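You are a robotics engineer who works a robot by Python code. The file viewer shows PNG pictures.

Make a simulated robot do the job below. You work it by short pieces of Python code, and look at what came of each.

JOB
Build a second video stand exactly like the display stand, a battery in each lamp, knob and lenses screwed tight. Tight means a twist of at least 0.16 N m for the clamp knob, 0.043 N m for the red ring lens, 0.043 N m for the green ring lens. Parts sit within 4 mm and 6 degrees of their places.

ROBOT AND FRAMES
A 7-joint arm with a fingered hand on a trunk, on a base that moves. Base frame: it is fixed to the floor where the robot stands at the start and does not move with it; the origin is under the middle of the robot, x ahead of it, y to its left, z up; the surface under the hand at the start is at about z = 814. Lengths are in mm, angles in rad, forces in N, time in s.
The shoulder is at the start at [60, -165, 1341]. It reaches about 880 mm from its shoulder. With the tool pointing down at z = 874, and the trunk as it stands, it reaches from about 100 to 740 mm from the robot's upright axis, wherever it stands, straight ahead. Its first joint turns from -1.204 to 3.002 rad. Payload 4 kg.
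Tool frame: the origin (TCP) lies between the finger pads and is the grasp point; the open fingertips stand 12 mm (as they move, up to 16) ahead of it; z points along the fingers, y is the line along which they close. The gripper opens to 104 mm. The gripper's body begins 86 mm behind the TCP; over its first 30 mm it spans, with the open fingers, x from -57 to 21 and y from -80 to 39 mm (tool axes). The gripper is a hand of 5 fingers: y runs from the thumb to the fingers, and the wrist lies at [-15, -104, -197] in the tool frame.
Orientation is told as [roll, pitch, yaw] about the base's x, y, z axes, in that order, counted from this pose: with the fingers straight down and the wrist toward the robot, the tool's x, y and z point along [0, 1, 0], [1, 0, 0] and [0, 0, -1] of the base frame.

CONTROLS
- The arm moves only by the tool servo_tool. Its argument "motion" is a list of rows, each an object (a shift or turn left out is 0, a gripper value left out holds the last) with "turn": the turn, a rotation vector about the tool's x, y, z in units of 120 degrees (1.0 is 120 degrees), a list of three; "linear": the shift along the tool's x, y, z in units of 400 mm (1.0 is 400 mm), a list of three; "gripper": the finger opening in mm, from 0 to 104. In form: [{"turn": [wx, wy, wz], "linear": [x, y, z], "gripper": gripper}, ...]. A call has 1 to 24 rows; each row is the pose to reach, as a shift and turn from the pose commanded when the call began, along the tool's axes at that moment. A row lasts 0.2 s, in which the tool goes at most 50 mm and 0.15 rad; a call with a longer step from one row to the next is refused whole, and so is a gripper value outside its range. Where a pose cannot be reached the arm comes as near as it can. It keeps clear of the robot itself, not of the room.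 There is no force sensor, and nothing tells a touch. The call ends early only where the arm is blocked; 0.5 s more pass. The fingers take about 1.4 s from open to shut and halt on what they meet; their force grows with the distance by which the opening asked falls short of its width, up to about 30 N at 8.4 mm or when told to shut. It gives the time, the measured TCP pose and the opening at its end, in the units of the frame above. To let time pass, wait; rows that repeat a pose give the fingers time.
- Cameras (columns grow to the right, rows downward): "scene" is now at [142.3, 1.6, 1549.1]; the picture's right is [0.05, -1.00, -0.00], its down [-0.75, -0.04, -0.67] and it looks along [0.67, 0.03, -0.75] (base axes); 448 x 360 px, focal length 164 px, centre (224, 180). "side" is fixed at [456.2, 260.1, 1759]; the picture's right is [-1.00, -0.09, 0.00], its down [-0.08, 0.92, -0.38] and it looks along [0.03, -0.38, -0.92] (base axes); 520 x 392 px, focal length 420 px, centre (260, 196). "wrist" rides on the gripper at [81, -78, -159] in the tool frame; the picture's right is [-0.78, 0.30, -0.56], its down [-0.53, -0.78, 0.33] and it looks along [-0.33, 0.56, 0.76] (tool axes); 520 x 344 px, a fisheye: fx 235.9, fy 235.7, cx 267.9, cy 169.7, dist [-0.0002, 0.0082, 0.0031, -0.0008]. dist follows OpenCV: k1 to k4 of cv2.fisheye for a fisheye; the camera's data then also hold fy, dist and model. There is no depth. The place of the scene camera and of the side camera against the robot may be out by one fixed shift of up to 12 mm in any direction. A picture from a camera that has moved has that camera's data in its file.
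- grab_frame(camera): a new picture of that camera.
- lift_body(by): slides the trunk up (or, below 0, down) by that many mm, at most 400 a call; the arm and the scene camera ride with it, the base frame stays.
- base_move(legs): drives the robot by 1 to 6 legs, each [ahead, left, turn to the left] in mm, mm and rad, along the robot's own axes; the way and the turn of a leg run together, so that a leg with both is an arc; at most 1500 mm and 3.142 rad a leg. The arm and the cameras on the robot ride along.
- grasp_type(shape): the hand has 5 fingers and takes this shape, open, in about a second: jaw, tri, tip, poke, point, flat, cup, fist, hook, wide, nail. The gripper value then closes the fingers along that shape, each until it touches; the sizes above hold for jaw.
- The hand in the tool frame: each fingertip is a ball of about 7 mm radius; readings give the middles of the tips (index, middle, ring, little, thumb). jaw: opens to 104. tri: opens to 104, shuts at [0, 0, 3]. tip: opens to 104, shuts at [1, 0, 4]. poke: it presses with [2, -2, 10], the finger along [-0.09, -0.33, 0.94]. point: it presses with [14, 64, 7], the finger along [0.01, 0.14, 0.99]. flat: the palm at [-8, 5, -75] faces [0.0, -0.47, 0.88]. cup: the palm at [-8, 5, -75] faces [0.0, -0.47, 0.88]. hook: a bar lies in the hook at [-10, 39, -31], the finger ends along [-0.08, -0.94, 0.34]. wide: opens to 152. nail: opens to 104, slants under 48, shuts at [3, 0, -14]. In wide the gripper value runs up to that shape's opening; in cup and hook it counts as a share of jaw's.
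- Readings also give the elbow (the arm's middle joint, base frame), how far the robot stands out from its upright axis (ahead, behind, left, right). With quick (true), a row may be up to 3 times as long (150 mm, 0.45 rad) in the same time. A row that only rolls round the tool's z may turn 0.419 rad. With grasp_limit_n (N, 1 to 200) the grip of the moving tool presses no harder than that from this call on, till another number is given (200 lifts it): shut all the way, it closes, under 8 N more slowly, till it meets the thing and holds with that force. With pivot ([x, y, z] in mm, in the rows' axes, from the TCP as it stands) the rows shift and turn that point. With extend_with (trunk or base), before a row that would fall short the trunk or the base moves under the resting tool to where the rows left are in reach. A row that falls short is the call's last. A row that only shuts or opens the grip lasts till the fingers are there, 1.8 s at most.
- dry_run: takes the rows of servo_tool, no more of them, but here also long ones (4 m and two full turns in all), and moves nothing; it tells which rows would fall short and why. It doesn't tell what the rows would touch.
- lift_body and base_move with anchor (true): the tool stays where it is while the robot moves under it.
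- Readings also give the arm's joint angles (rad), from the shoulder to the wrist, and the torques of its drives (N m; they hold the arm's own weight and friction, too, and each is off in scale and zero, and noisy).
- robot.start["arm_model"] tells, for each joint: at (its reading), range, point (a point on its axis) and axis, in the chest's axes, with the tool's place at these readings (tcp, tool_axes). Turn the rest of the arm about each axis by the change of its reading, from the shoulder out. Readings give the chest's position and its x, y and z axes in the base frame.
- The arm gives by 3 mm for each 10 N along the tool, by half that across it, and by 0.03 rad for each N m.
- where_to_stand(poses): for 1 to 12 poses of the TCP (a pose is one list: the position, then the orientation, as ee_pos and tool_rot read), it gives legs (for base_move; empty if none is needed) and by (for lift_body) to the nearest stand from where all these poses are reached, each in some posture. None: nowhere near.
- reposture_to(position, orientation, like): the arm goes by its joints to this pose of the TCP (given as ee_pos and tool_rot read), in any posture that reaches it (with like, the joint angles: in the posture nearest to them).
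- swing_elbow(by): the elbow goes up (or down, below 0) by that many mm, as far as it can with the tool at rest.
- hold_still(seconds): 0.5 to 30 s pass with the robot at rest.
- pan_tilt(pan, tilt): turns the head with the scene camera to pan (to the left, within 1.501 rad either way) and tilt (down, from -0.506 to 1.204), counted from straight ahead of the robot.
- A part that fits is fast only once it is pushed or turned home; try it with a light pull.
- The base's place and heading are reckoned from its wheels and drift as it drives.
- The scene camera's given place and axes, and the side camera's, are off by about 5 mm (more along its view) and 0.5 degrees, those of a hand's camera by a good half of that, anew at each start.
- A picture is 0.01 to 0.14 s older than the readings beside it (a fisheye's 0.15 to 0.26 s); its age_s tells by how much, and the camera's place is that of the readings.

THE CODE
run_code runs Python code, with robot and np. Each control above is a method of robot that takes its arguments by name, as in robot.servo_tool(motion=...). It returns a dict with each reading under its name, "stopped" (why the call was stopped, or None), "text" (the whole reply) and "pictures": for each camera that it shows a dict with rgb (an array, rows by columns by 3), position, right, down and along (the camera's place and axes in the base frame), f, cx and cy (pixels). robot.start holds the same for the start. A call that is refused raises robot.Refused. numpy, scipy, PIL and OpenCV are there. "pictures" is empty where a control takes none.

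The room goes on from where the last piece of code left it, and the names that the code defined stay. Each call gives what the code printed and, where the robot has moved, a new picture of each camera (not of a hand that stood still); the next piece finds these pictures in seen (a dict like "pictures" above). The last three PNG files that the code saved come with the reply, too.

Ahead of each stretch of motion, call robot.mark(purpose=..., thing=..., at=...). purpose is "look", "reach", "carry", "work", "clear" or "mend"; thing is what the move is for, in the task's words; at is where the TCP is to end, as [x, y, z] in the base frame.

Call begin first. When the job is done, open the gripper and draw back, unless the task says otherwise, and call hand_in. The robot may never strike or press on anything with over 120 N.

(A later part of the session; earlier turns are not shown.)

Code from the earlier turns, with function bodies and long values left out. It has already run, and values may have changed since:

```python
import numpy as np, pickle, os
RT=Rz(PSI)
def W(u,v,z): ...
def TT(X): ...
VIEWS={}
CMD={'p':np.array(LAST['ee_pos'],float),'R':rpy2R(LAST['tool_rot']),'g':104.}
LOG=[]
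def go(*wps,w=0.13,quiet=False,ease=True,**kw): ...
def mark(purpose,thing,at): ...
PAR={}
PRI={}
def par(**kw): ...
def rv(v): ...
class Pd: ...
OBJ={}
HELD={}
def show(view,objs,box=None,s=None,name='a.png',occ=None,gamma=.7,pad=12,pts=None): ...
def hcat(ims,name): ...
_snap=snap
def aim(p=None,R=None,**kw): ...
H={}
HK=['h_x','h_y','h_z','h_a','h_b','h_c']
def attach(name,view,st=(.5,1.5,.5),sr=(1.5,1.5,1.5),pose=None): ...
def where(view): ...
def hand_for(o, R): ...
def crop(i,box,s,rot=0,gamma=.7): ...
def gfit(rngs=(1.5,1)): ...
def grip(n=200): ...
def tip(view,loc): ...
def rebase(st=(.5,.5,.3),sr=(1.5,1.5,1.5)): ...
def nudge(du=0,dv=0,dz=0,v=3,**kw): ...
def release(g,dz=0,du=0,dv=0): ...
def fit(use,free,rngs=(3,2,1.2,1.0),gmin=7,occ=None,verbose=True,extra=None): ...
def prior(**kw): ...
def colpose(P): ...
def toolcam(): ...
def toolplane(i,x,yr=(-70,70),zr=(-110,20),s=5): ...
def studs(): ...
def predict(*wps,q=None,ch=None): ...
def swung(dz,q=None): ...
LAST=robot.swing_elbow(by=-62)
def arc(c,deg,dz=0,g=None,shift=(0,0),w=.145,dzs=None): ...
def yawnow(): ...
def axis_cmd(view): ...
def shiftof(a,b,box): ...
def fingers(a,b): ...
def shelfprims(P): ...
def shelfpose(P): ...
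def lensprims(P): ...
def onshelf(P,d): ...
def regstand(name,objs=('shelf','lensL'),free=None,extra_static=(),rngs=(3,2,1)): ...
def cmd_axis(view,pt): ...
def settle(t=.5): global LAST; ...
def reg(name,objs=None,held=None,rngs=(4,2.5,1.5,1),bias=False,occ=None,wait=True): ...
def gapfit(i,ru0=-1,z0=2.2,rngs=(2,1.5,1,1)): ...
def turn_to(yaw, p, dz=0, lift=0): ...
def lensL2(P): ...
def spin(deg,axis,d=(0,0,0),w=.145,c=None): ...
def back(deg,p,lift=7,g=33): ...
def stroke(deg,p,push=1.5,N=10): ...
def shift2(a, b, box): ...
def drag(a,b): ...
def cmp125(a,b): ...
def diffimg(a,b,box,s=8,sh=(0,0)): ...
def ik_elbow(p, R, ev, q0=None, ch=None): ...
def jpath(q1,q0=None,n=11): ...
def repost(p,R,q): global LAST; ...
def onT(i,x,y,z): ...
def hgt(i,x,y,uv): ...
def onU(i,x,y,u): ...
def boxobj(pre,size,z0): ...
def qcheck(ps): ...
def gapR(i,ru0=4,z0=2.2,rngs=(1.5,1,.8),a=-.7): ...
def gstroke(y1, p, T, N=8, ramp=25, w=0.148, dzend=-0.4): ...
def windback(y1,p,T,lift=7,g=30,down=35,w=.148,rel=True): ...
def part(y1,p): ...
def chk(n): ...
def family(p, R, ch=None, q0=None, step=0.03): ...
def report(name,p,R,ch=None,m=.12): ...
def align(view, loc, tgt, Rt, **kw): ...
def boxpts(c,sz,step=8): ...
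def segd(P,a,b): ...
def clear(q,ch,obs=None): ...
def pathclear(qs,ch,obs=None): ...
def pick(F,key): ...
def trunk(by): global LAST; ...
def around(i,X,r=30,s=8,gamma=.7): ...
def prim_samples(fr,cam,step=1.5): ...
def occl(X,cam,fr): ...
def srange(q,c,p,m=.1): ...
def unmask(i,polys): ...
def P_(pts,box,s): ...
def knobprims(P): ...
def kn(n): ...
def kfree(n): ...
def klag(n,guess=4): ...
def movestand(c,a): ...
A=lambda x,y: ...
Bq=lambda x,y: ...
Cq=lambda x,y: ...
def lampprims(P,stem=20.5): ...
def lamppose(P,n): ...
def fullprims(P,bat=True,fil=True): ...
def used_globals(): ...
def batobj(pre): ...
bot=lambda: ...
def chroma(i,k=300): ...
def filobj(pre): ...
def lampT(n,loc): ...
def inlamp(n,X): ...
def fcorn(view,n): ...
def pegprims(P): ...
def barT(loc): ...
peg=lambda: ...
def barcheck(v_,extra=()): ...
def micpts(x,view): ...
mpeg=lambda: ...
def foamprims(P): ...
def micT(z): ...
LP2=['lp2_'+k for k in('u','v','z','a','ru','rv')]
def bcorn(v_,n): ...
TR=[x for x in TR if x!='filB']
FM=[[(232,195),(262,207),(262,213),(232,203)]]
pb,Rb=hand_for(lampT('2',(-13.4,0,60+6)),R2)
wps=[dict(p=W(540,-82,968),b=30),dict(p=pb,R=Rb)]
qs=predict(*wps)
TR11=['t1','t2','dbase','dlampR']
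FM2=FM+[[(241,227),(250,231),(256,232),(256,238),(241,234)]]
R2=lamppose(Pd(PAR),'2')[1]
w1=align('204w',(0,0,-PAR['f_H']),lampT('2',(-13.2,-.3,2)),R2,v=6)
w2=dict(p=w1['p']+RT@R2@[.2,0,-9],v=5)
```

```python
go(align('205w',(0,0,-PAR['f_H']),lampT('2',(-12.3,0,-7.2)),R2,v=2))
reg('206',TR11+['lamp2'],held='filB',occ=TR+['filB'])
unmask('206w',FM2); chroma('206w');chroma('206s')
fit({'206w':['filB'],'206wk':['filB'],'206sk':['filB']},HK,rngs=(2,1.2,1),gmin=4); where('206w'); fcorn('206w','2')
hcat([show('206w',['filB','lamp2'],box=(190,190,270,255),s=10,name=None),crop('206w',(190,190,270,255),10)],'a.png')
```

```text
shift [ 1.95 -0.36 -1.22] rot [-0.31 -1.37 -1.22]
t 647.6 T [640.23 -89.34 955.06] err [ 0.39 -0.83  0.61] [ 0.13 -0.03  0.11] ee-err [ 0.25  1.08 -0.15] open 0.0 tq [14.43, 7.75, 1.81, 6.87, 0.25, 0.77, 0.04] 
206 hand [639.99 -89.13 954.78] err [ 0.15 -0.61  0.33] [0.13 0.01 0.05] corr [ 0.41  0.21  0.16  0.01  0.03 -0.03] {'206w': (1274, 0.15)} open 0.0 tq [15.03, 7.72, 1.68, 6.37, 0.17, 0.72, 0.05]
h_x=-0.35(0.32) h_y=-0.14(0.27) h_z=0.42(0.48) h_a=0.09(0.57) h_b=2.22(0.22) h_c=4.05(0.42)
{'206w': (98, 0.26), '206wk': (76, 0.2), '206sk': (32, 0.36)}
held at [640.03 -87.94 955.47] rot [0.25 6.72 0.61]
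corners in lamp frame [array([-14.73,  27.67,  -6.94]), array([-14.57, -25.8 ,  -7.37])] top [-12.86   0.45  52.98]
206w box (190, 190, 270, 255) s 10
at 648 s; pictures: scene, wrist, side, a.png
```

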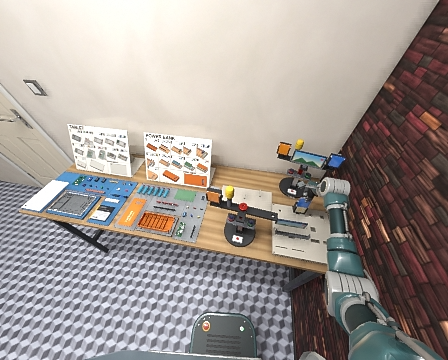

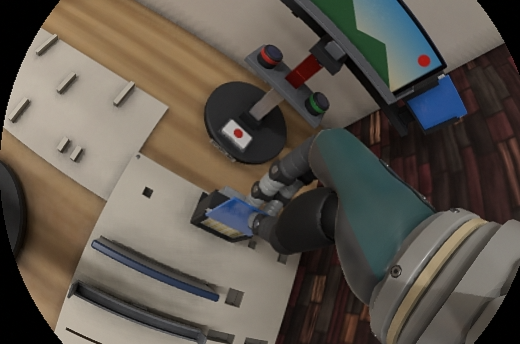

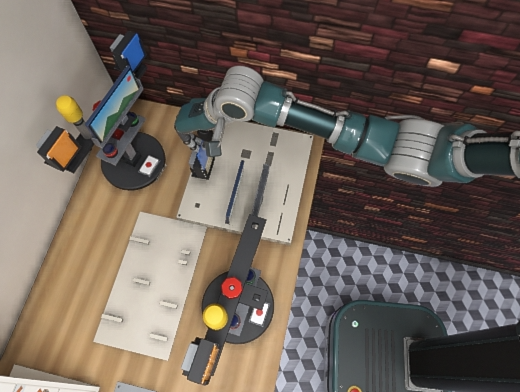

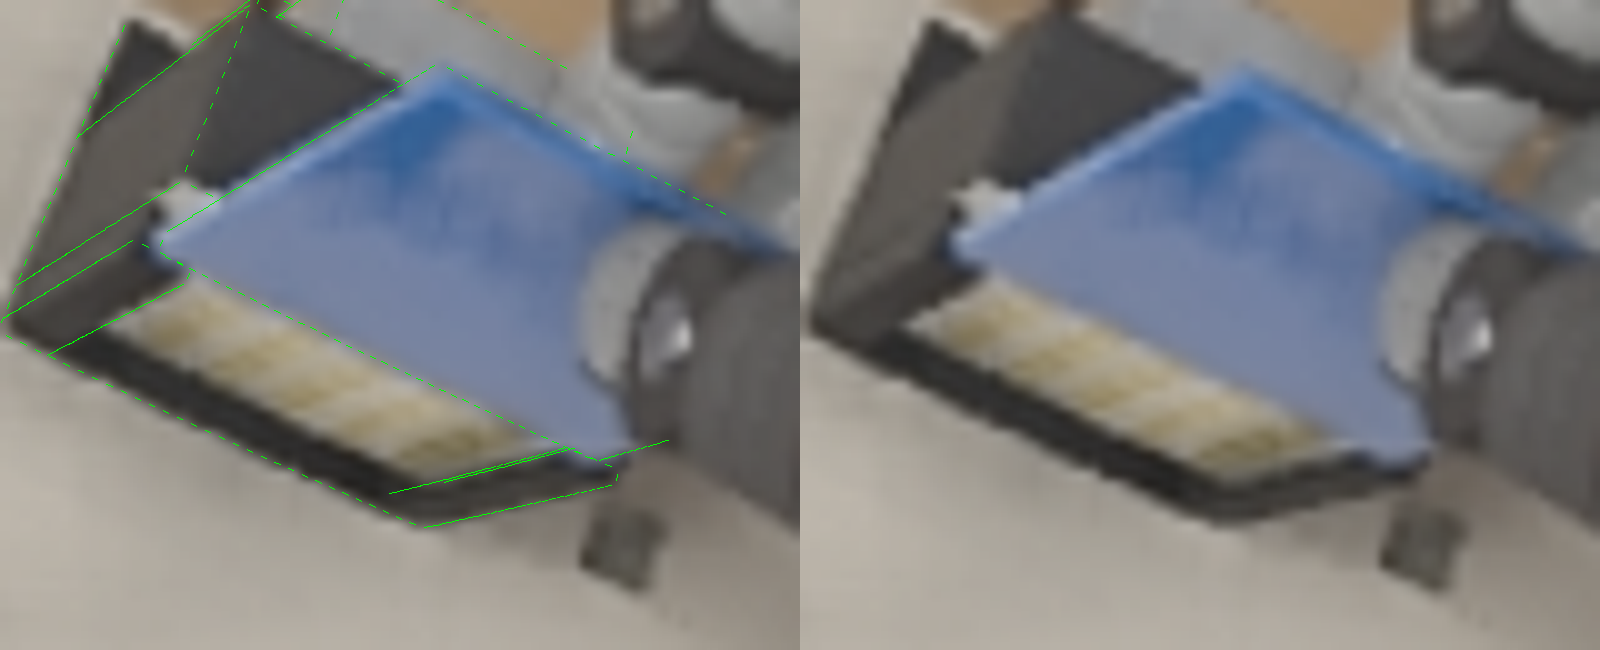

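```python
import inspect
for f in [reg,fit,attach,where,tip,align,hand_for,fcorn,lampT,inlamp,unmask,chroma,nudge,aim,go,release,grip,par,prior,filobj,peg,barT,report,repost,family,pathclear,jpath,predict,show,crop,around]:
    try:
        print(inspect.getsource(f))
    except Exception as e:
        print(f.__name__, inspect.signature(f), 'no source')
```

```text
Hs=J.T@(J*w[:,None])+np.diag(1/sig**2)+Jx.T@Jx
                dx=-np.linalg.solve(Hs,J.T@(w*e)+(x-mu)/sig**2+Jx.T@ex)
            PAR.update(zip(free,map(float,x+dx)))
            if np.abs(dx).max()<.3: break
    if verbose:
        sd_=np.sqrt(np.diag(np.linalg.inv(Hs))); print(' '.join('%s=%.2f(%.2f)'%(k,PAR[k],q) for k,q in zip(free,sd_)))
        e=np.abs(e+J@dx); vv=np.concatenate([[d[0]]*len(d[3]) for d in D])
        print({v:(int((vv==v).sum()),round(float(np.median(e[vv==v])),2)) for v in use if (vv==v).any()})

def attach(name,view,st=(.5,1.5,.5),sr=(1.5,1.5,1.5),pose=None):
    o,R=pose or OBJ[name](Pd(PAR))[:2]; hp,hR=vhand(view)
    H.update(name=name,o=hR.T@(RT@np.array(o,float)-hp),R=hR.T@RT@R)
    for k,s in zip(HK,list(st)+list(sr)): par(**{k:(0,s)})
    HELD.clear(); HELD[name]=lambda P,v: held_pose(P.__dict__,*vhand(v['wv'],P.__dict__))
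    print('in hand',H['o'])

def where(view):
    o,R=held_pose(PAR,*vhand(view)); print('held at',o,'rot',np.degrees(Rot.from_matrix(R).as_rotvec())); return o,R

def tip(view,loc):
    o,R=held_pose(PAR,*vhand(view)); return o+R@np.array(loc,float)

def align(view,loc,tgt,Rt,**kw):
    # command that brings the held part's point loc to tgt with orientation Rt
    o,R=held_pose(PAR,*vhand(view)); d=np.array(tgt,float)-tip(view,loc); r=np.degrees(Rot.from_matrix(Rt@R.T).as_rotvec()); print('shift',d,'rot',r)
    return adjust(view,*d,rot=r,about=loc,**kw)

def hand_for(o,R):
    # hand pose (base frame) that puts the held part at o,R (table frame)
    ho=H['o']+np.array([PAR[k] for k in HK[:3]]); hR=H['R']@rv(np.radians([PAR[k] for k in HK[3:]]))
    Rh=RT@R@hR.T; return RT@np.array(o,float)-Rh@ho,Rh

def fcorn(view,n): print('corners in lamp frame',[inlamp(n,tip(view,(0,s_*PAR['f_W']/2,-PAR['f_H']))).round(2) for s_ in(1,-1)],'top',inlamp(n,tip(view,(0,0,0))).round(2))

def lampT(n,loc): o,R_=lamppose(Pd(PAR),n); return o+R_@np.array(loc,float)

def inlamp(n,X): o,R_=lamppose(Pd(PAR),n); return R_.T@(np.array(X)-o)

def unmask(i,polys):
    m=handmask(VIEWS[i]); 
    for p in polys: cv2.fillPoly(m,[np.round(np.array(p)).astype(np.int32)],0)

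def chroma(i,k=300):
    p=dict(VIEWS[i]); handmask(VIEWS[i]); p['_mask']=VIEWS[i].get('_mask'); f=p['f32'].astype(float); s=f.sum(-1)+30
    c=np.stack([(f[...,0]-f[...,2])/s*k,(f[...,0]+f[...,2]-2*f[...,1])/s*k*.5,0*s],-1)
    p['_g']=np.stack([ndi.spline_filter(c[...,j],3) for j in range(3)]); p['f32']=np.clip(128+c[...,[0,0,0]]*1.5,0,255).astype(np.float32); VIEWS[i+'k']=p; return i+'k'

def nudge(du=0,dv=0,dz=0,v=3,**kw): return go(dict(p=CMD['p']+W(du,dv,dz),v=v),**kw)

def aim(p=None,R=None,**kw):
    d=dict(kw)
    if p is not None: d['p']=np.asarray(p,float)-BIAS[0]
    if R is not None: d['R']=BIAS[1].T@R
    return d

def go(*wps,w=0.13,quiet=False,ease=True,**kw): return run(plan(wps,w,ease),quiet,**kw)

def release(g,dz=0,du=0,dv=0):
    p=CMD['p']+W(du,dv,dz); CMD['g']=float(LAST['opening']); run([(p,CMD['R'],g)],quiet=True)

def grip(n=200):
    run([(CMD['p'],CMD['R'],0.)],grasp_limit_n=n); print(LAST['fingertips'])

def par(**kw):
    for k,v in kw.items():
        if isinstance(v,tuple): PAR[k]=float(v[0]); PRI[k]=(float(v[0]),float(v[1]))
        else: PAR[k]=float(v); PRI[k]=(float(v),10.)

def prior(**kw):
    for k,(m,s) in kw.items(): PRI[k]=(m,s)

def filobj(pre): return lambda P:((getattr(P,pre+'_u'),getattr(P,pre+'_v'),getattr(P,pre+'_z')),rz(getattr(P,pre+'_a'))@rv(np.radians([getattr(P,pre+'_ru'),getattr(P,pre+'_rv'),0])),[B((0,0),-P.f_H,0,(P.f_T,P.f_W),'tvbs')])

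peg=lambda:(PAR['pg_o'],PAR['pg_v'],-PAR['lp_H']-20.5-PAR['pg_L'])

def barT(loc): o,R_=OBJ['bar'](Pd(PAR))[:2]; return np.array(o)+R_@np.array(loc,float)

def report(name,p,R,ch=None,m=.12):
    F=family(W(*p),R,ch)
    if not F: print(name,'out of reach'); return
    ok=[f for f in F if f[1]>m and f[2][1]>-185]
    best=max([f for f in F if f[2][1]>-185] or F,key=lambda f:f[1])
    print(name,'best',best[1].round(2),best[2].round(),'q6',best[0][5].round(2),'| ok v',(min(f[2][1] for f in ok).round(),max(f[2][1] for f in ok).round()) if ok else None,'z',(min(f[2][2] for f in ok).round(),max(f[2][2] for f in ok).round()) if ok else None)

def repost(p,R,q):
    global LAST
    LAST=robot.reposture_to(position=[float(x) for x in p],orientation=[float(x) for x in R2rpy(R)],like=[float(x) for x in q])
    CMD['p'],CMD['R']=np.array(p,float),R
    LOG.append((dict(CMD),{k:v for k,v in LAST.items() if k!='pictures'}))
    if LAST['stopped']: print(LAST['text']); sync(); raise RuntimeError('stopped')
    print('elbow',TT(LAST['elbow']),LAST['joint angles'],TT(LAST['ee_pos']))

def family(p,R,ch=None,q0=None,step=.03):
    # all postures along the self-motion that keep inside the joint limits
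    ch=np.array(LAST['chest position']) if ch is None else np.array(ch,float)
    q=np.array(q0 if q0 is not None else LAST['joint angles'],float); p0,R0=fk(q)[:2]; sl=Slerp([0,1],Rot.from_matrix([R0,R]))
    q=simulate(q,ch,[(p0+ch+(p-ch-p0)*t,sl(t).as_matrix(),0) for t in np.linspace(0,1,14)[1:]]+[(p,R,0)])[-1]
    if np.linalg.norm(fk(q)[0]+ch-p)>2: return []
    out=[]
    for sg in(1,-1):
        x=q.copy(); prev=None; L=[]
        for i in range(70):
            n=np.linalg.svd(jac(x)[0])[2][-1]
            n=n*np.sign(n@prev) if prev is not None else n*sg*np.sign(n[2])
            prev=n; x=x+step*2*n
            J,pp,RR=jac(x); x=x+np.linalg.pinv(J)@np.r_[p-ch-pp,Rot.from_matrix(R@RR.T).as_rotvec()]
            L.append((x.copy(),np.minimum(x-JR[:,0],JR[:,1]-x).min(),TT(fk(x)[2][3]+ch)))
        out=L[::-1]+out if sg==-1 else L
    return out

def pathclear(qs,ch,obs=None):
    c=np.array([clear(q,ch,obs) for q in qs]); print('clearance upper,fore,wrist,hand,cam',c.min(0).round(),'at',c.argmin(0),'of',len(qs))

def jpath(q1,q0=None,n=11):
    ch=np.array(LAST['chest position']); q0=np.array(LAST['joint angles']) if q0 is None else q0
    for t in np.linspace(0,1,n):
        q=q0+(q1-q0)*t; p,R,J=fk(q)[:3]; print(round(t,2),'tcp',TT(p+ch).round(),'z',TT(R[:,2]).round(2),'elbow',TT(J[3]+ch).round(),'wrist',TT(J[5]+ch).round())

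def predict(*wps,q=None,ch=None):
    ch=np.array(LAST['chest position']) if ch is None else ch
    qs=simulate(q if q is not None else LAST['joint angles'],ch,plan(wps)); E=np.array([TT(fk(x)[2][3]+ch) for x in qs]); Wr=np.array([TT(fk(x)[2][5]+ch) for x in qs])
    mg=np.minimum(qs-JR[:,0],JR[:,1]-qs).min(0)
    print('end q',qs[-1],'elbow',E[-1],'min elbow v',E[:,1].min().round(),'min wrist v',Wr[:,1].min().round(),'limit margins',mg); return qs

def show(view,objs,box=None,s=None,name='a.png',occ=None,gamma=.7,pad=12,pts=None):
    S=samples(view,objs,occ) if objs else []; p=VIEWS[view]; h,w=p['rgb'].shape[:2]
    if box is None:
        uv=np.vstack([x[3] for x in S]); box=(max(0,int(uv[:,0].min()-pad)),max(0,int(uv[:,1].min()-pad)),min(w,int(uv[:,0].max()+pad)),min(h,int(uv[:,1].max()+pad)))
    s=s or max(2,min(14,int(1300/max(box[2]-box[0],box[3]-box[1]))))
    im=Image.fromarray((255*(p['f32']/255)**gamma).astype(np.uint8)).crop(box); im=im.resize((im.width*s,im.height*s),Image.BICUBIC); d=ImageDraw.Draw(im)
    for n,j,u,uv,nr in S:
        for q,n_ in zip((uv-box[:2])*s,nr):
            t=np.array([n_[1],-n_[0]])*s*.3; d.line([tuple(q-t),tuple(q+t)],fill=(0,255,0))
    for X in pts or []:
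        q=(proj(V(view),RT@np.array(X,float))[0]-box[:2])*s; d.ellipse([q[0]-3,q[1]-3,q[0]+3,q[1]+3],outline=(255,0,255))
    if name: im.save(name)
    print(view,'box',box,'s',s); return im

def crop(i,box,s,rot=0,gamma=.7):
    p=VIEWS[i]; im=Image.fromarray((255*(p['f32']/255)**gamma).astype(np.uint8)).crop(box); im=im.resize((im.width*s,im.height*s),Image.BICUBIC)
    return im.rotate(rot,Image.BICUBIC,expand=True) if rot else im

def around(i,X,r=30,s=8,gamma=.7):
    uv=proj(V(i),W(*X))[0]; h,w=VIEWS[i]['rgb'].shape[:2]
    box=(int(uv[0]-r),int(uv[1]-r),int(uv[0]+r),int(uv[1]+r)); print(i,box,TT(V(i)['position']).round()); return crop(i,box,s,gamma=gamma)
at 648 s; pictures: none, as the robot has not moved
```

```python
reg('207',TR,held='filB',wait=False) if False else None
print(TR, H['name'], list(HELD))
im=show('206w',['lamp2','filB'],name=None)
box=(200,150,300,260)
hcat([crop('206w',box,7),show('206w',['lamp2','filB'],box=box,s=7,name=None)]).save('a.png')
fcorn('206w','2'); where('206w'); print(TT(LAST['ee_pos']),TT(CMD['p']))
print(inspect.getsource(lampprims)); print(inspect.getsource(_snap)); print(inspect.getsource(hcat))
```

```text
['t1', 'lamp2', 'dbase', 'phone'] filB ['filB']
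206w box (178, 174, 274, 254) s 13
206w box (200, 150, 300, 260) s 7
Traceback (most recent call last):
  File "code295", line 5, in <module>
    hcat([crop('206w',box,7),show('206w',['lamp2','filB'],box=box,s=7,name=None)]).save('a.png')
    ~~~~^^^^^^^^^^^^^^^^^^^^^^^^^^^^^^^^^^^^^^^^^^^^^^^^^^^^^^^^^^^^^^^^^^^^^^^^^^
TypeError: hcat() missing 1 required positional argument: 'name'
at 648 s; pictures: none, as the robot has not moved
```

```python
box=(190,165,285,265)
hcat([crop('206w',box,8),show('206w',['lamp2','filB'],box=box,s=8,name=None)],'a.png')
fcorn('206w','2'); where('206w'); print(TT(LAST['ee_pos']),TT(CMD['p']))
hcat([around('206s',(640,-88,910),35,10),crop('206w',(100,80,400,330),3)],'b.png')
```

```text
206w box (190, 165, 285, 265) s 8
corners in lamp frame [array([-14.73,  27.67,  -6.94]), array([-14.57, -25.8 ,  -7.37])] top [-12.86   0.45  52.98]
held at [640.03 -87.94 955.47] rot [0.25 6.72 0.61]
[640.02 -87.65 954.4 ] [639.84 -88.52 954.45]
206s (168, 120, 238, 190) [ 417.  313. 1759.]
at 648 s; pictures: a.png, b.png
```

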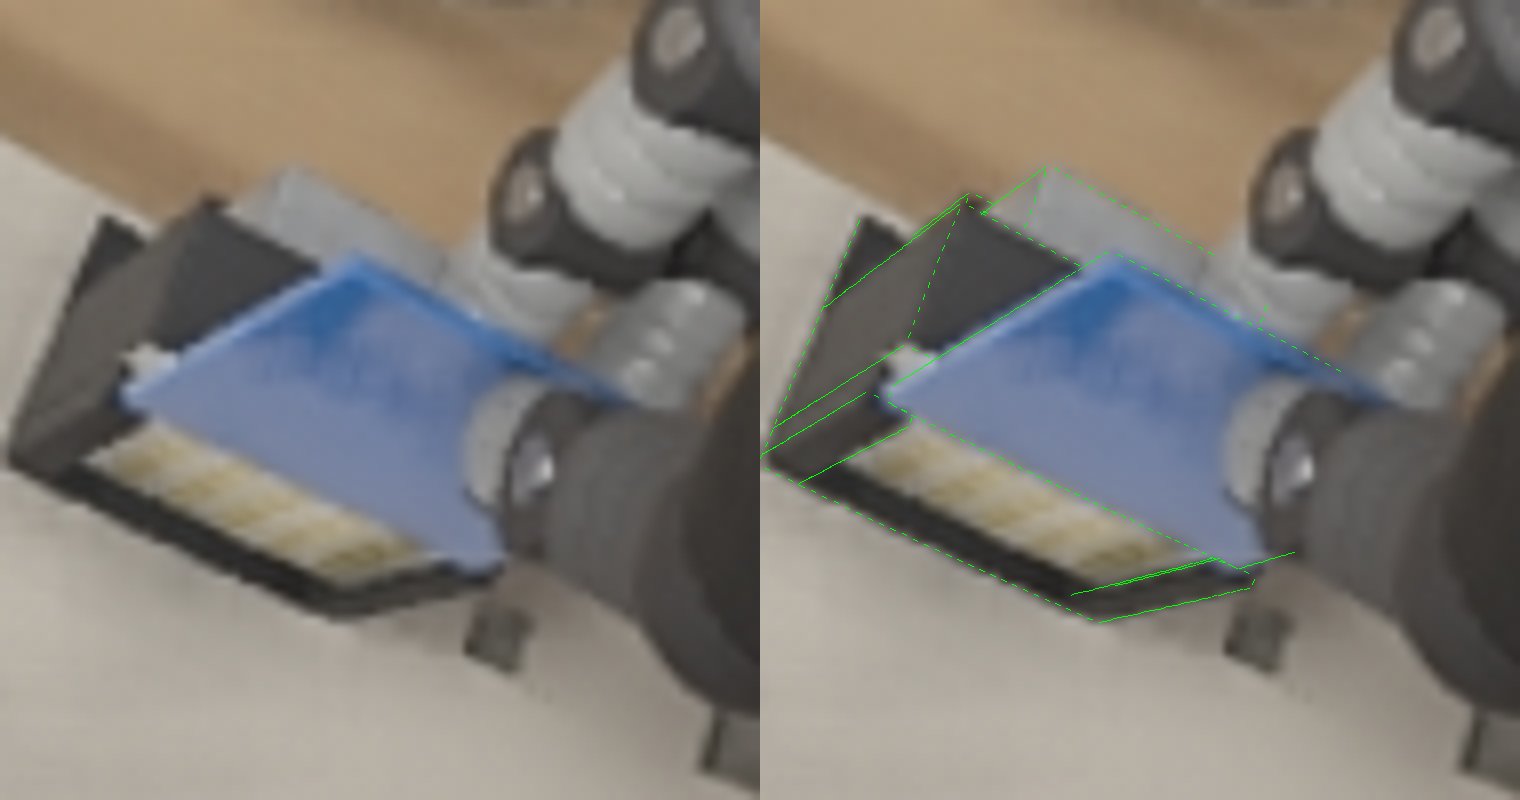

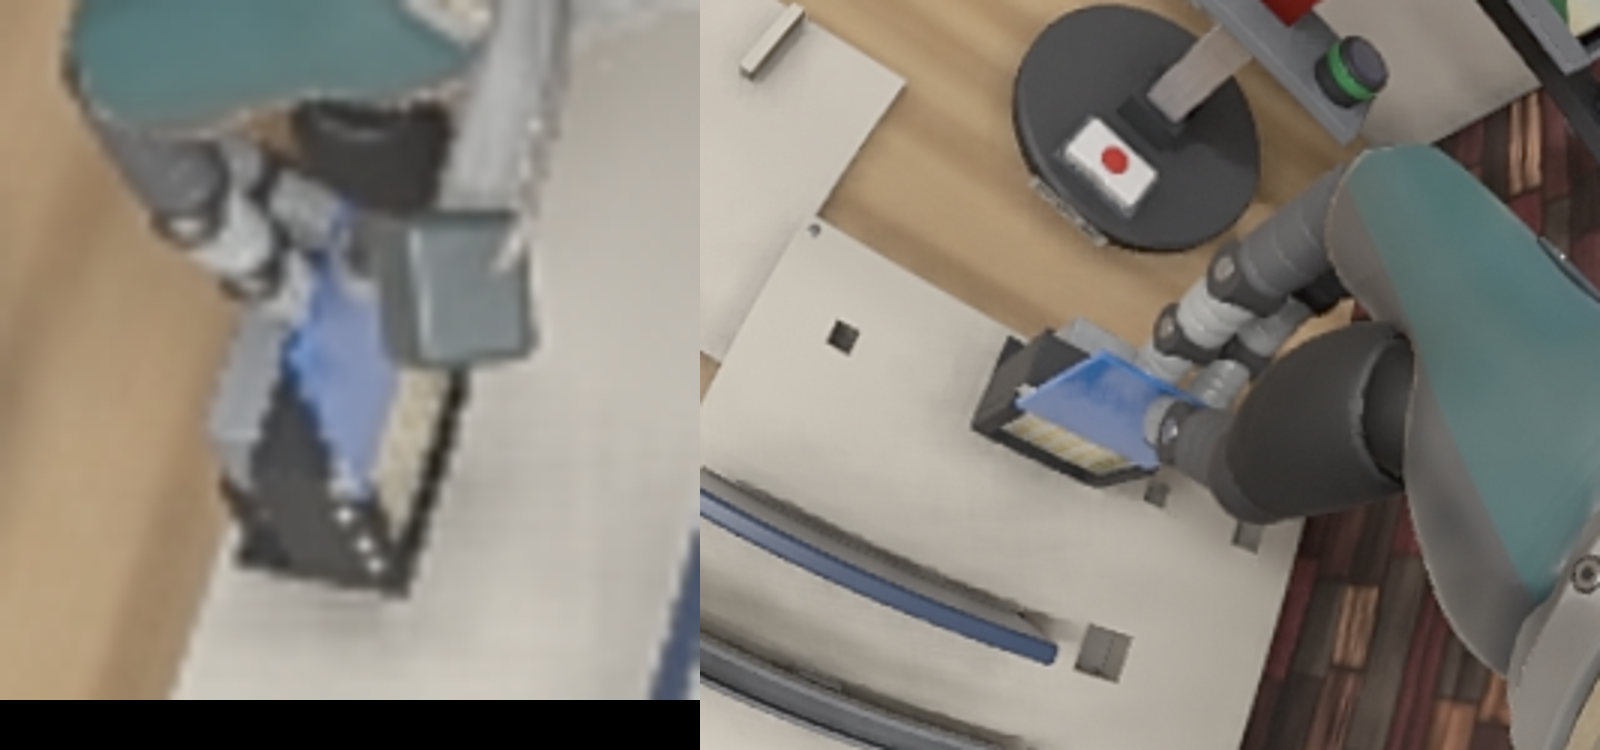

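```python
print(FM2)
Rl=lamppose(Pd(PAR),'2')[1]
d=align('206w',(0,0,-PAR['f_H']),lampT('2',(-12.7,0,-7.3)),Rl,v=1.5)
mark('carry','blue filter',d['p']); go(d)
def filcheck(n):
    reg(n,TR,held='filB'); unmask(n+'w',FM2); k=chroma(n+'w')
    for key in HK: prior(**{key:(PAR[key],PRI[key][1])})
    fit({n+'w':['filB'],k:['filB']},HK,rngs=(2.5,1.5,1)); fcorn(n+'w','2')
    box=(190,165,285,265); hcat([crop(n+'w',box,8),show(n+'w',['lamp2','filB'],box=box,s=8,name=None)],'a.png')
filcheck('207')
```

```text
[[(232, 195), (262, 207), (262, 213), (232, 203)], [(241, 227), (250, 231), (256, 232), (256, 238), (241, 234)]]
shift [ 1.94 -0.92 -0.31] rot [-0.46 -1.71 -0.14]
t 648.8 T [639.27 -90.25 953.27] err [-0.75 -1.27 -1.06] [-0.07  0.02  0.15] ee-err [ 0.53 -0.32  1.37] open 0.0 tq [15.15, 6.65, 1.67, 6.3, 0.2, 0.81, 0.03] 
207 hand [639.62 -89.76 954.64] err [-0.4  -0.78  0.31] [-0.03  0.06  0.15] corr [ 0.16  0.32 -0.49  0.01 -0.02  0.03] {'207w': (952, 0.19)} open 0.0 tq [15.36, 7.3, 1.73, 6.26, 0.18, 0.78, 0.04]
h_x=-0.61(0.29) h_y=-0.24(0.28) h_z=0.37(0.48) h_a=0.92(0.47) h_b=2.37(0.22) h_c=4.08(0.45)
{'207w': (102, 0.14), '207wk': (77, 0.25)}
corners in lamp frame [array([-13.61,  27.  ,  -7.02]), array([-13.5 , -26.47,  -7.63])] top [-13.37  -0.43  52.83]
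207w box (190, 165, 285, 265) s 8
at 649 s; pictures: scene, wrist, side, a.png
```

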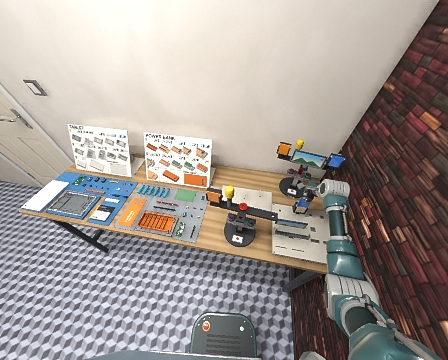

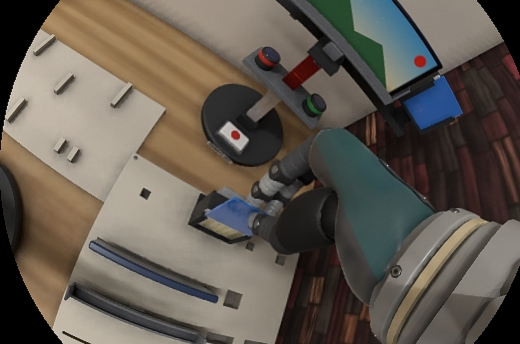

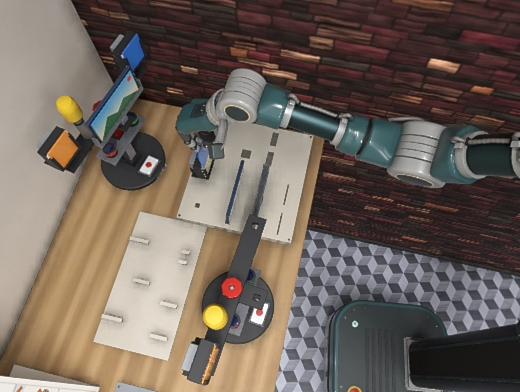

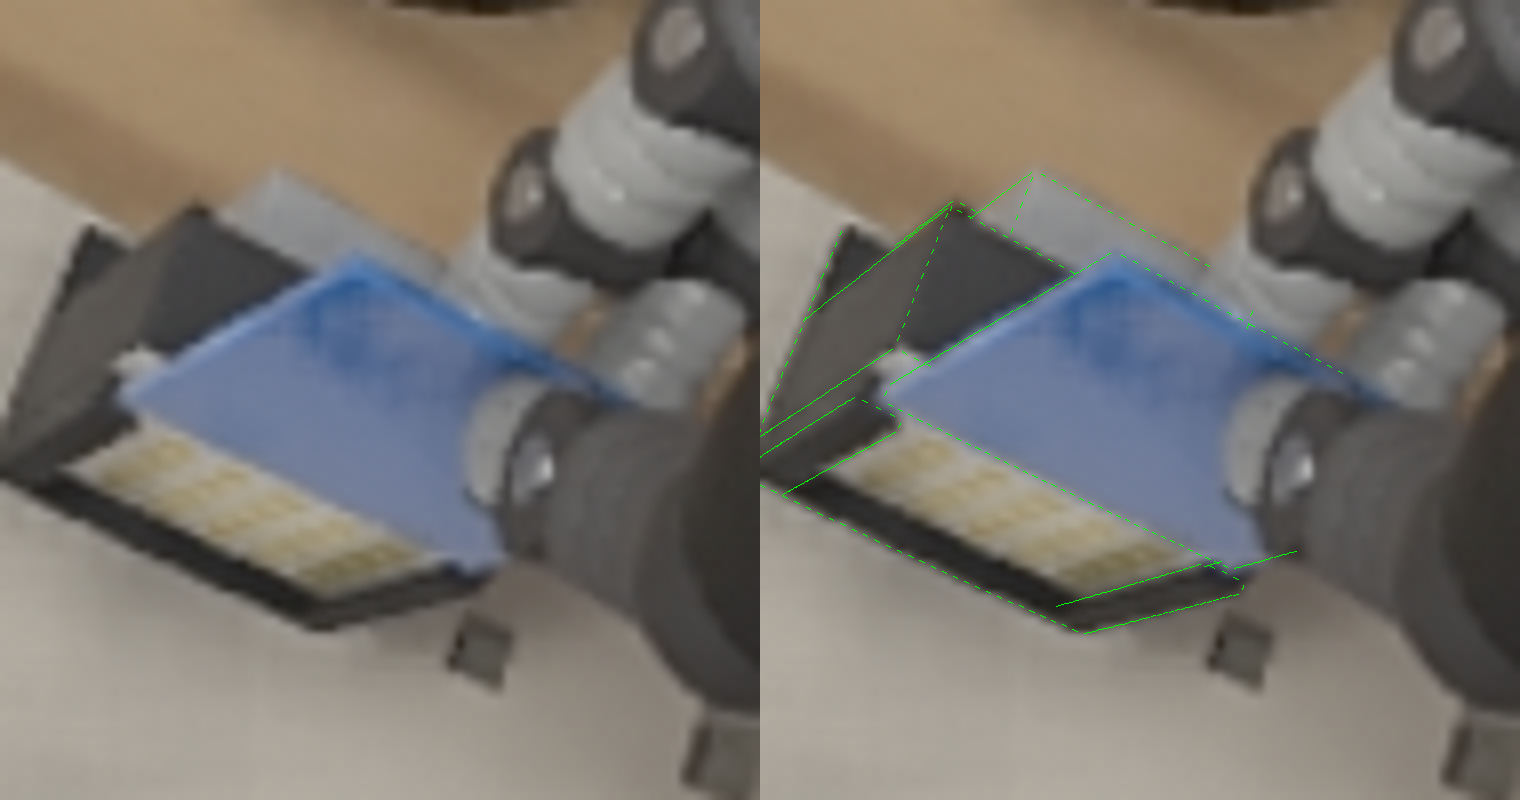

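```python
ax=RT@Rl[:,2]; un=RT@Rl[:,0]
p1=CMD['p']+un*1.0+W(0,-0.1,0)
mark('work','blue filter',p1-ax*7); go(dict(p=p1,v=1.5),dict(p=p1-ax*7,v=2))
filcheck('208')
```

```text
t 650.7 T [640.78 -90.05 946.96] err [ 0.38 -0.95 -0.31] [-0.03  0.07  0.11] ee-err [ 0.64 -0.13  0.83] open 0.0 tq [14.52, 7.72, 1.87, 6.53, 0.22, 0.8, 0.02] 
208 hand [640.55 -89.95 947.68] err [ 0.15 -0.85  0.42] [-0.05  0.08  0.13] corr [ 0.11  0.28 -0.21  0.02 -0.    0.01] {'208w': (981, 0.18)} open 0.0 tq [14.88, 7.5, 1.73, 6.6, 0.19, 0.75, 0.07]
h_x=-0.27(0.29) h_y=-0.26(0.27) h_z=0.38(0.48) h_a=-0.20(0.43) h_b=2.10(0.21) h_c=4.33(0.42)
{'208w': (104, 0.13), '208wk': (76, 0.2)}
corners in lamp frame [array([-11.94,  25.98, -14.41]), array([-11.62, -27.49, -13.96])] top [-11.83  -0.25  45.97]
208w box (190, 165, 285, 265) s 8
at 651 s; pictures: scene, wrist, side, a.png
```

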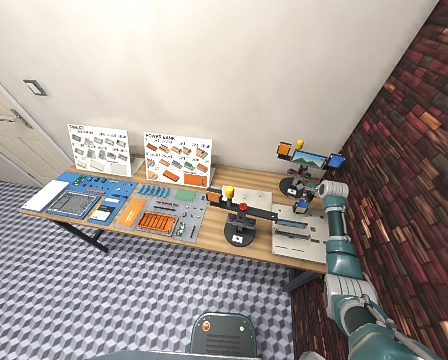

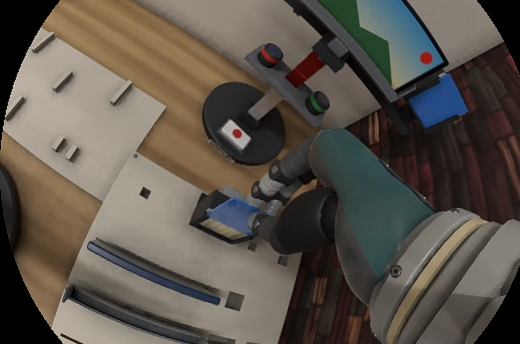

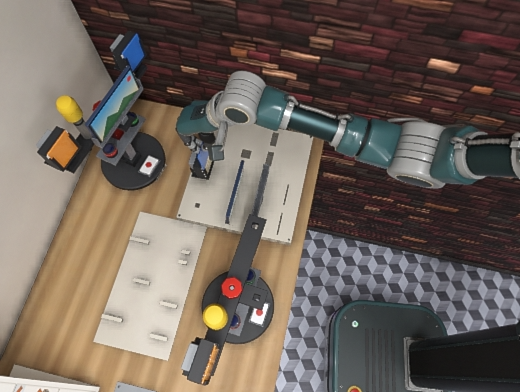

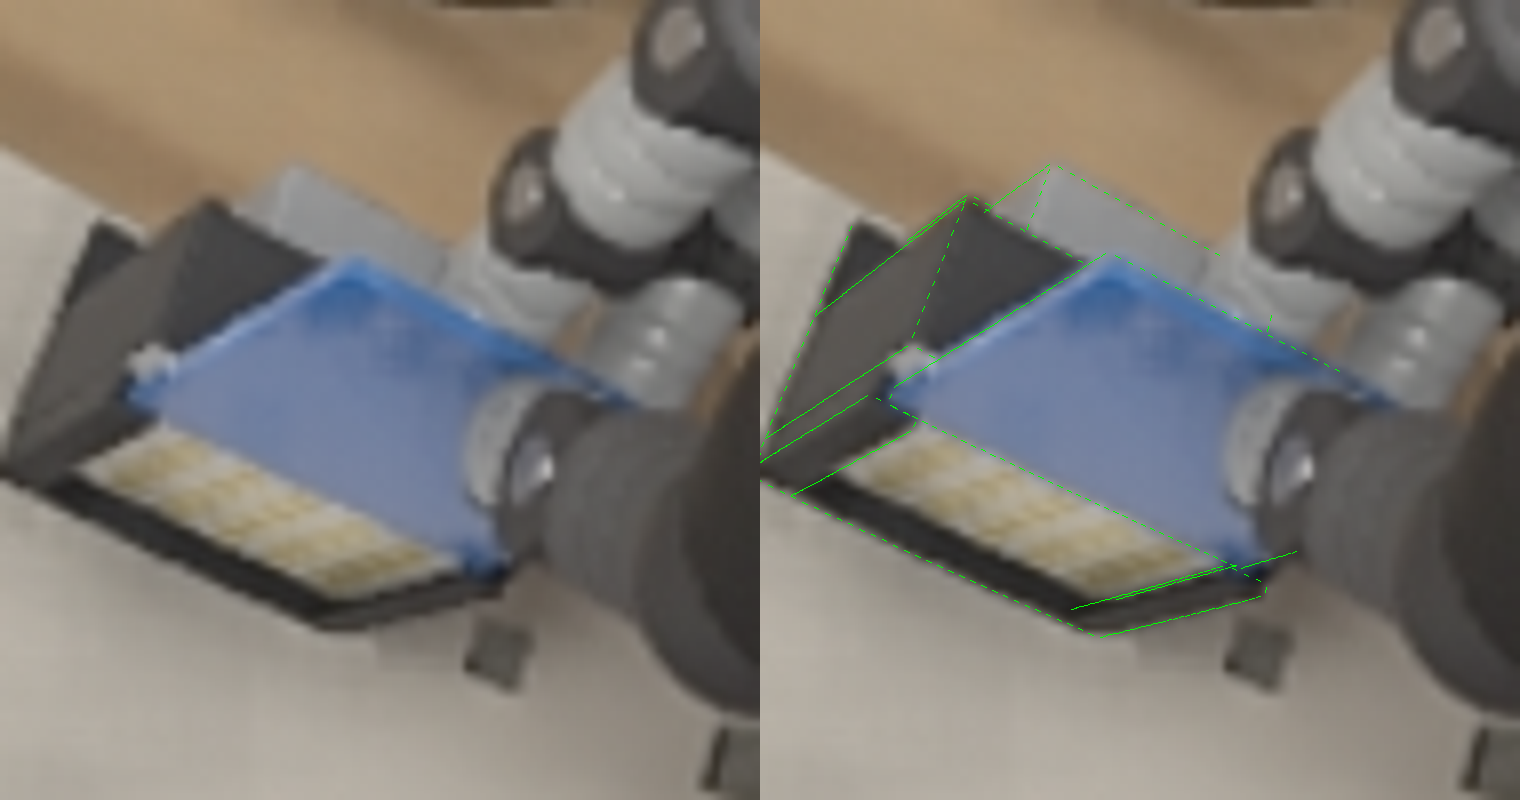

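```python
p1=CMD['p']-un*0.5+W(0,0.3,0)
mark('work','blue filter',p1-ax*30); go(dict(p=p1-ax*8,v=4),dict(p=p1-ax*30,v=6))
reg('209',TR,held='filB'); fcorn('209w','2')
box=(170,150,285,265); hcat([crop('209w',box,7),show('209w',['lamp2','filB'],box=box,s=7,name=None)],'a.png'); print(LAST['fingertips'])
```

```text
t 652.8 T [637.14 -88.96 916.06] err [-0.13 -0.04 -1.36] [-0.02  0.14  0.14] ee-err [ 0.88  0.11 -1.03] open 0.0 tq [15.06, 6.56, 1.48, 6.67, 0.15, 0.79, 0.04] 
209 hand [637.89 -89.14 916.86] err [ 0.62 -0.22 -0.57] [-0.02  0.05  0.17] corr [ 0.55  0.12 -0.11  0.07 -0.    0.03] {'209w': (994, 0.2)} open 0.0 tq [14.65, 6.92, 1.41, 6.9, 0.18, 0.79, 0.07]
corners in lamp frame [array([-11.87,  26.93, -45.34]), array([-11.52, -26.54, -44.91])] top [-11.77   0.68  15.03]
209w box (170, 150, 285, 265) s 7
[[8.4, 3.6, 3.9], [-8.4, 4.8, 2.9], [-25.3, -3.8, -65.9], [-36.7, -5.2, -70.3], [0.6, -7.6, 1.4]]
at 653 s; pictures: scene, wrist, side, a.png
```

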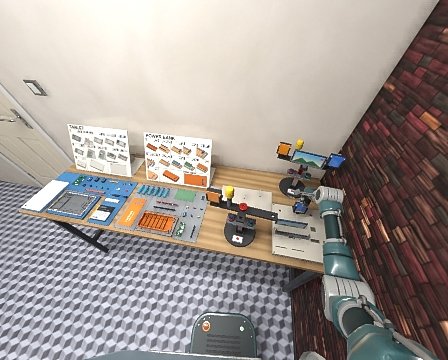

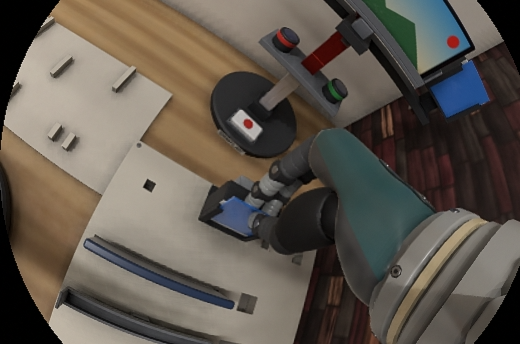

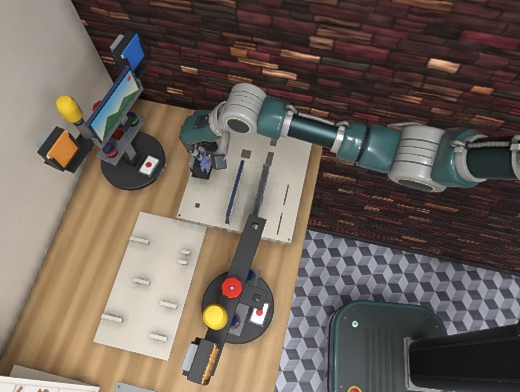

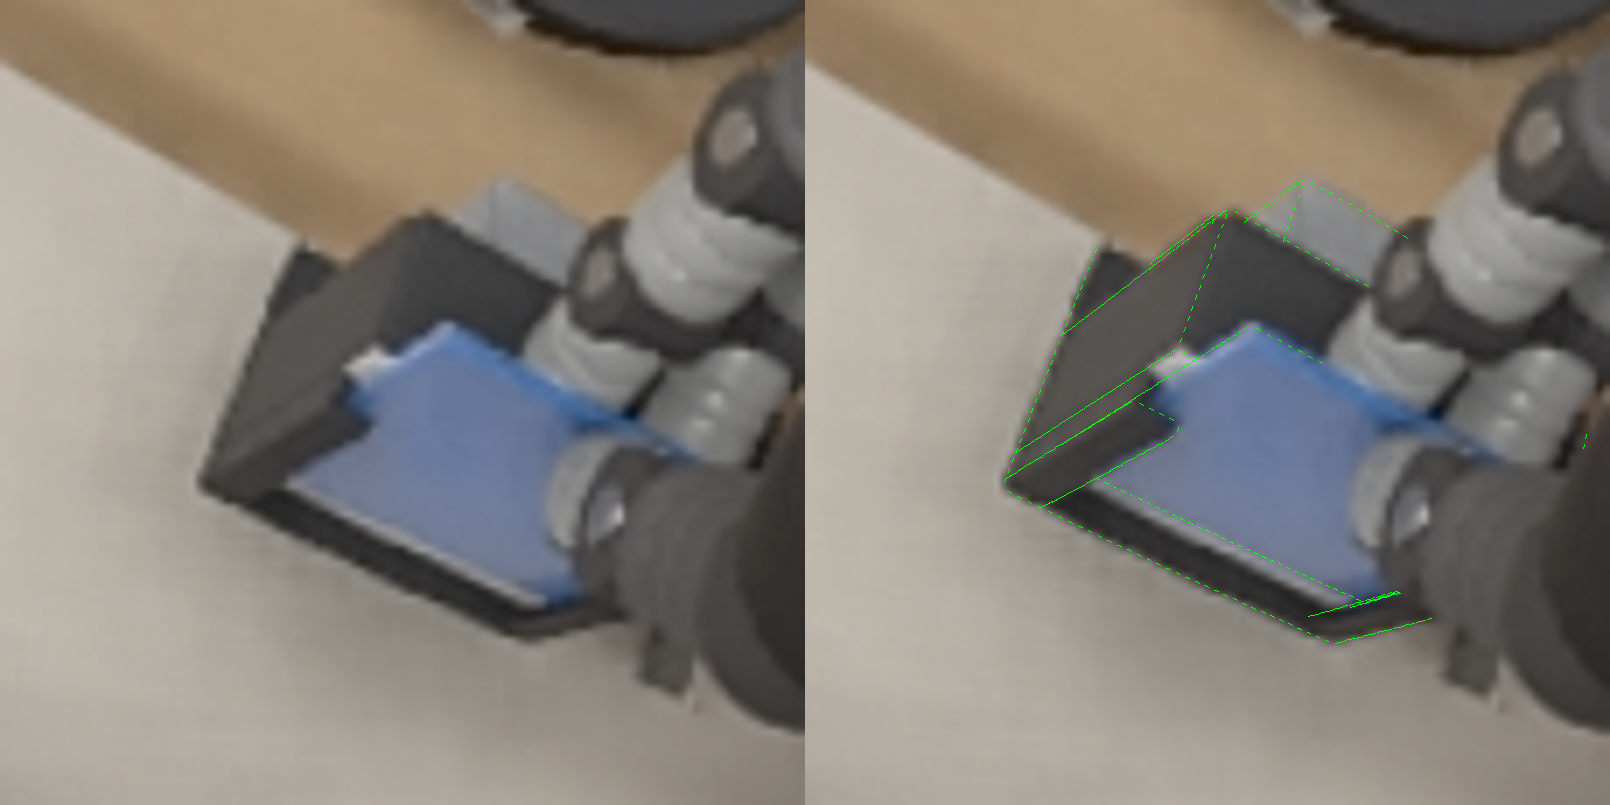

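```python
for c,l in LOG:
    p=TT(c['p'])
    if abs(p[0]-636)<25 and abs(p[1]-l.get('x',0))>-1 and p[1]>-40 and p[1]<120 and 880<p[2]<960 and l['time']>420:
        z=TT(c['R'][:,2]); print(round(l['time'],1),p.round(1),z.round(3),round(c['g'],1),TT(l['ee_pos']).round(1),l['opening'],l['joint torques'][3])
print([(k,round(PAR[k],2)) for k in PAR if k.startswith('lp1_')])
```

```text
Traceback (most recent call last):
  File "code300", line 3, in <module>
    if abs(p[0]-636)<25 and abs(p[1]-l.get('x',0))>-1 and p[1]>-40 and p[1]<120 and 880<p[2]<960 and l['time']>420:
                                                                                                     ~^^^^^^^^
KeyError: 'time'
at 653 s; pictures: none, as the robot has not moved
```

```python
print(LOG[-1][1].keys())
for j,(c,l) in enumerate(LOG):
    p=TT(c['p'])
    if abs(p[0]-636)<25 and -40<p[1]<120 and 880<p[2]<960 and j>len(LOG)-110:
        z=TT(c['R'][:,2]); print(j,p.round(1),z.round(3),round(c['g'],1),TT(l['ee_pos']).round(1),l['opening'],l['joint torques'][3])
print([(k,round(PAR[k],2)) for k in PAR if k.startswith('lp1_')])
```

```text
dict_keys(['stopped', 'text', 'time_s', 'ee_pos', 'tool_rot', 'opening', 'shape', 'fingertips', 'joint angles', 'joint torques', 'elbow', "joints allow a turn about the tool's z of", 'trunk travel left (down, up)', 'robot x, y, heading', 'stands out', 'chest position', 'chest axes', 'head pan, tilt', 'cam'])
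221 [659.7   3.8 954.8] [ 0.01  0.01 -1.  ] 0.0 [657.5   4.7 957. ] 10.6 7.05
222 [660.4   3.1 918.2] [-0.  0. -1.] 0.0 [660.6   4.8 916.9] 10.3 7.2
223 [658.6   3.1 918.2] [-0.  0. -1.] 0.0 [657.5   4.3 919.3] 10.3 7.07
224 [658.5   3.1 913.2] [-0.  0. -1.] 0.0 [658.3   4.5 914.6] 11.2 6.25
225 [658.5   2.7 914. ] [-0.  0. -1.] 19 [658.7   3.6 913.6] 18.0 6.44
232 [639.1   1.8 955. ] [-0.05  0.04 -1.  ] 0.0 [638.9   2.7 954. ] 0.0 6.78
233 [639.4   1.4 948. ] [-0.05  0.04 -1.  ] 0.0 [639.6   2.2 947.2] 0.0 6.44
234 [636.1   1.6 918.7] [-0.05  0.04 -1.  ] 0.0 [636.1   1.  920.5] 0.0 6.83
235 [628.3   1.6 915.4] [ 0.03  0.04 -1.  ] 0.0 [629.1   0.9 916.1] 0.0 6.47
236 [628.3   1.6 915.4] [ 0.03  0.04 -1.  ] 12 [628.9   0.8 916. ] 9.8 6.66
237 [614.1   2.6 915.4] [ 0.03  0.04 -1.  ] 12.0 [614.1   2.9 917.2] 11.5 5.86
238 [614.1   2.6 913.8] [ 0.03  0.04 -1.  ] 12.0 [615.6   2.9 915. ] 12.6 5.11
239 [636.8   3.2 918.3] [ 0.34  0.   -0.94] 68.0 [637.9   2.8 916.5] 69.4 4.89
240 [635.3   4.4 893. ] [ 0.34  0.01 -0.94] 68.0 [635.8   3.9 892.9] 69.4 5.36
241 [636.    4.4 890.8] [ 0.34  0.01 -0.94] 68.0 [636.6   3.5 891.1] 69.4 5.43
242 [636.    4.4 890.8] [ 0.34  0.01 -0.94] 0.0 [636.6   3.5 890.9] 59.3 5.15
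243 [636.    4.4 935.8] [ 0.34  0.01 -0.94] 0.0 [636.8   5.  937.2] 51.5 5.12
[('lp1_u', 500.63), ('lp1_v', 325.9), ('lp1_z', 1101.12), ('lp1_a', -4.92), ('lp1_ru', -0.18), ('lp1_rv', -0.19)]
at 653 s; pictures: none, as the robot has not moved
```

```python
piv=RT@lampT('2',(6.5,0,-78.5)); Q=rv(RT@np.radians([0,-4.8,0]))
p1=piv+Q@(CMD['p']-piv)+W(-0.3,0,-0.3); R1=Q@CMD['R']; print(TT(p1))
mark('work','blue filter',p1); go(dict(p=p1,R=R1,v=2.5))
release(12)
HELD.clear(); reg('210',['t1','dbase','phone'])
OBJ['lamp2']=lambda P:(*lamppose(P,'2'),fullprims(P,True,True)+pegprims(P))
par(lp2_u=(640.2,2),lp2_v=(-88.5,1),lp2_z=(901.1,.5),lp2_a=(.45,1),lp2_ru=(-.2,1),lp2_rv=(0.2,2))
fit({'210w':['lamp2'],'210s':['lamp2']},LP2,rngs=(4,2.5,1.5,1))
box=(170,150,285,265); hcat([crop('210w',box,7),show('210w',['lamp2'],box=box,s=7,name=None)],'a.png'); print(LAST['fingertips'],PAR['lf_z'],PAR['lf_o'])
```

```text
[629.1  -88.92 915.91]
t 654.6 T [627.94 -87.66 916.02] err [-1.16  1.26  0.11] [-0.08  0.13  0.19] ee-err [ 1.23 -0.16  0.99] open 0.0 tq [13.3, 6.75, 1.57, 6.89, 0.1, 0.85, 0.12] 
210 hand [629.11 -88.79 916.75] err [0.01 0.14 0.84] [-0.18  0.1   0.19] corr [ 0.17  0.07 -0.04  0.01  0.05 -0.01] {'210w': (632, 0.16)} open 13.1 tq [13.37, 7.14, 1.67, 6.62, 0.14, 0.81, 0.05]
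lp2_u=640.75(0.18) lp2_v=-88.10(0.18) lp2_z=900.71(0.35) lp2_a=0.16(0.16) lp2_ru=-0.20(0.20) lp2_rv=-0.23(0.15)
{'210w': (303, 0.22), '210s': (225, 0.28)}
210w box (170, 150, 285, 265) s 7
[[9.0, 12.7, 4.6], [-9.0, 12.7, 4.0], [-25.2, -7.4, -55.4], [-36.8, -7.9, -61.4], [1.1, -13.8, 2.7]] 4.323396689114937 -12.754822372486265
at 657 s; pictures: scene, wrist, side, a.png
```

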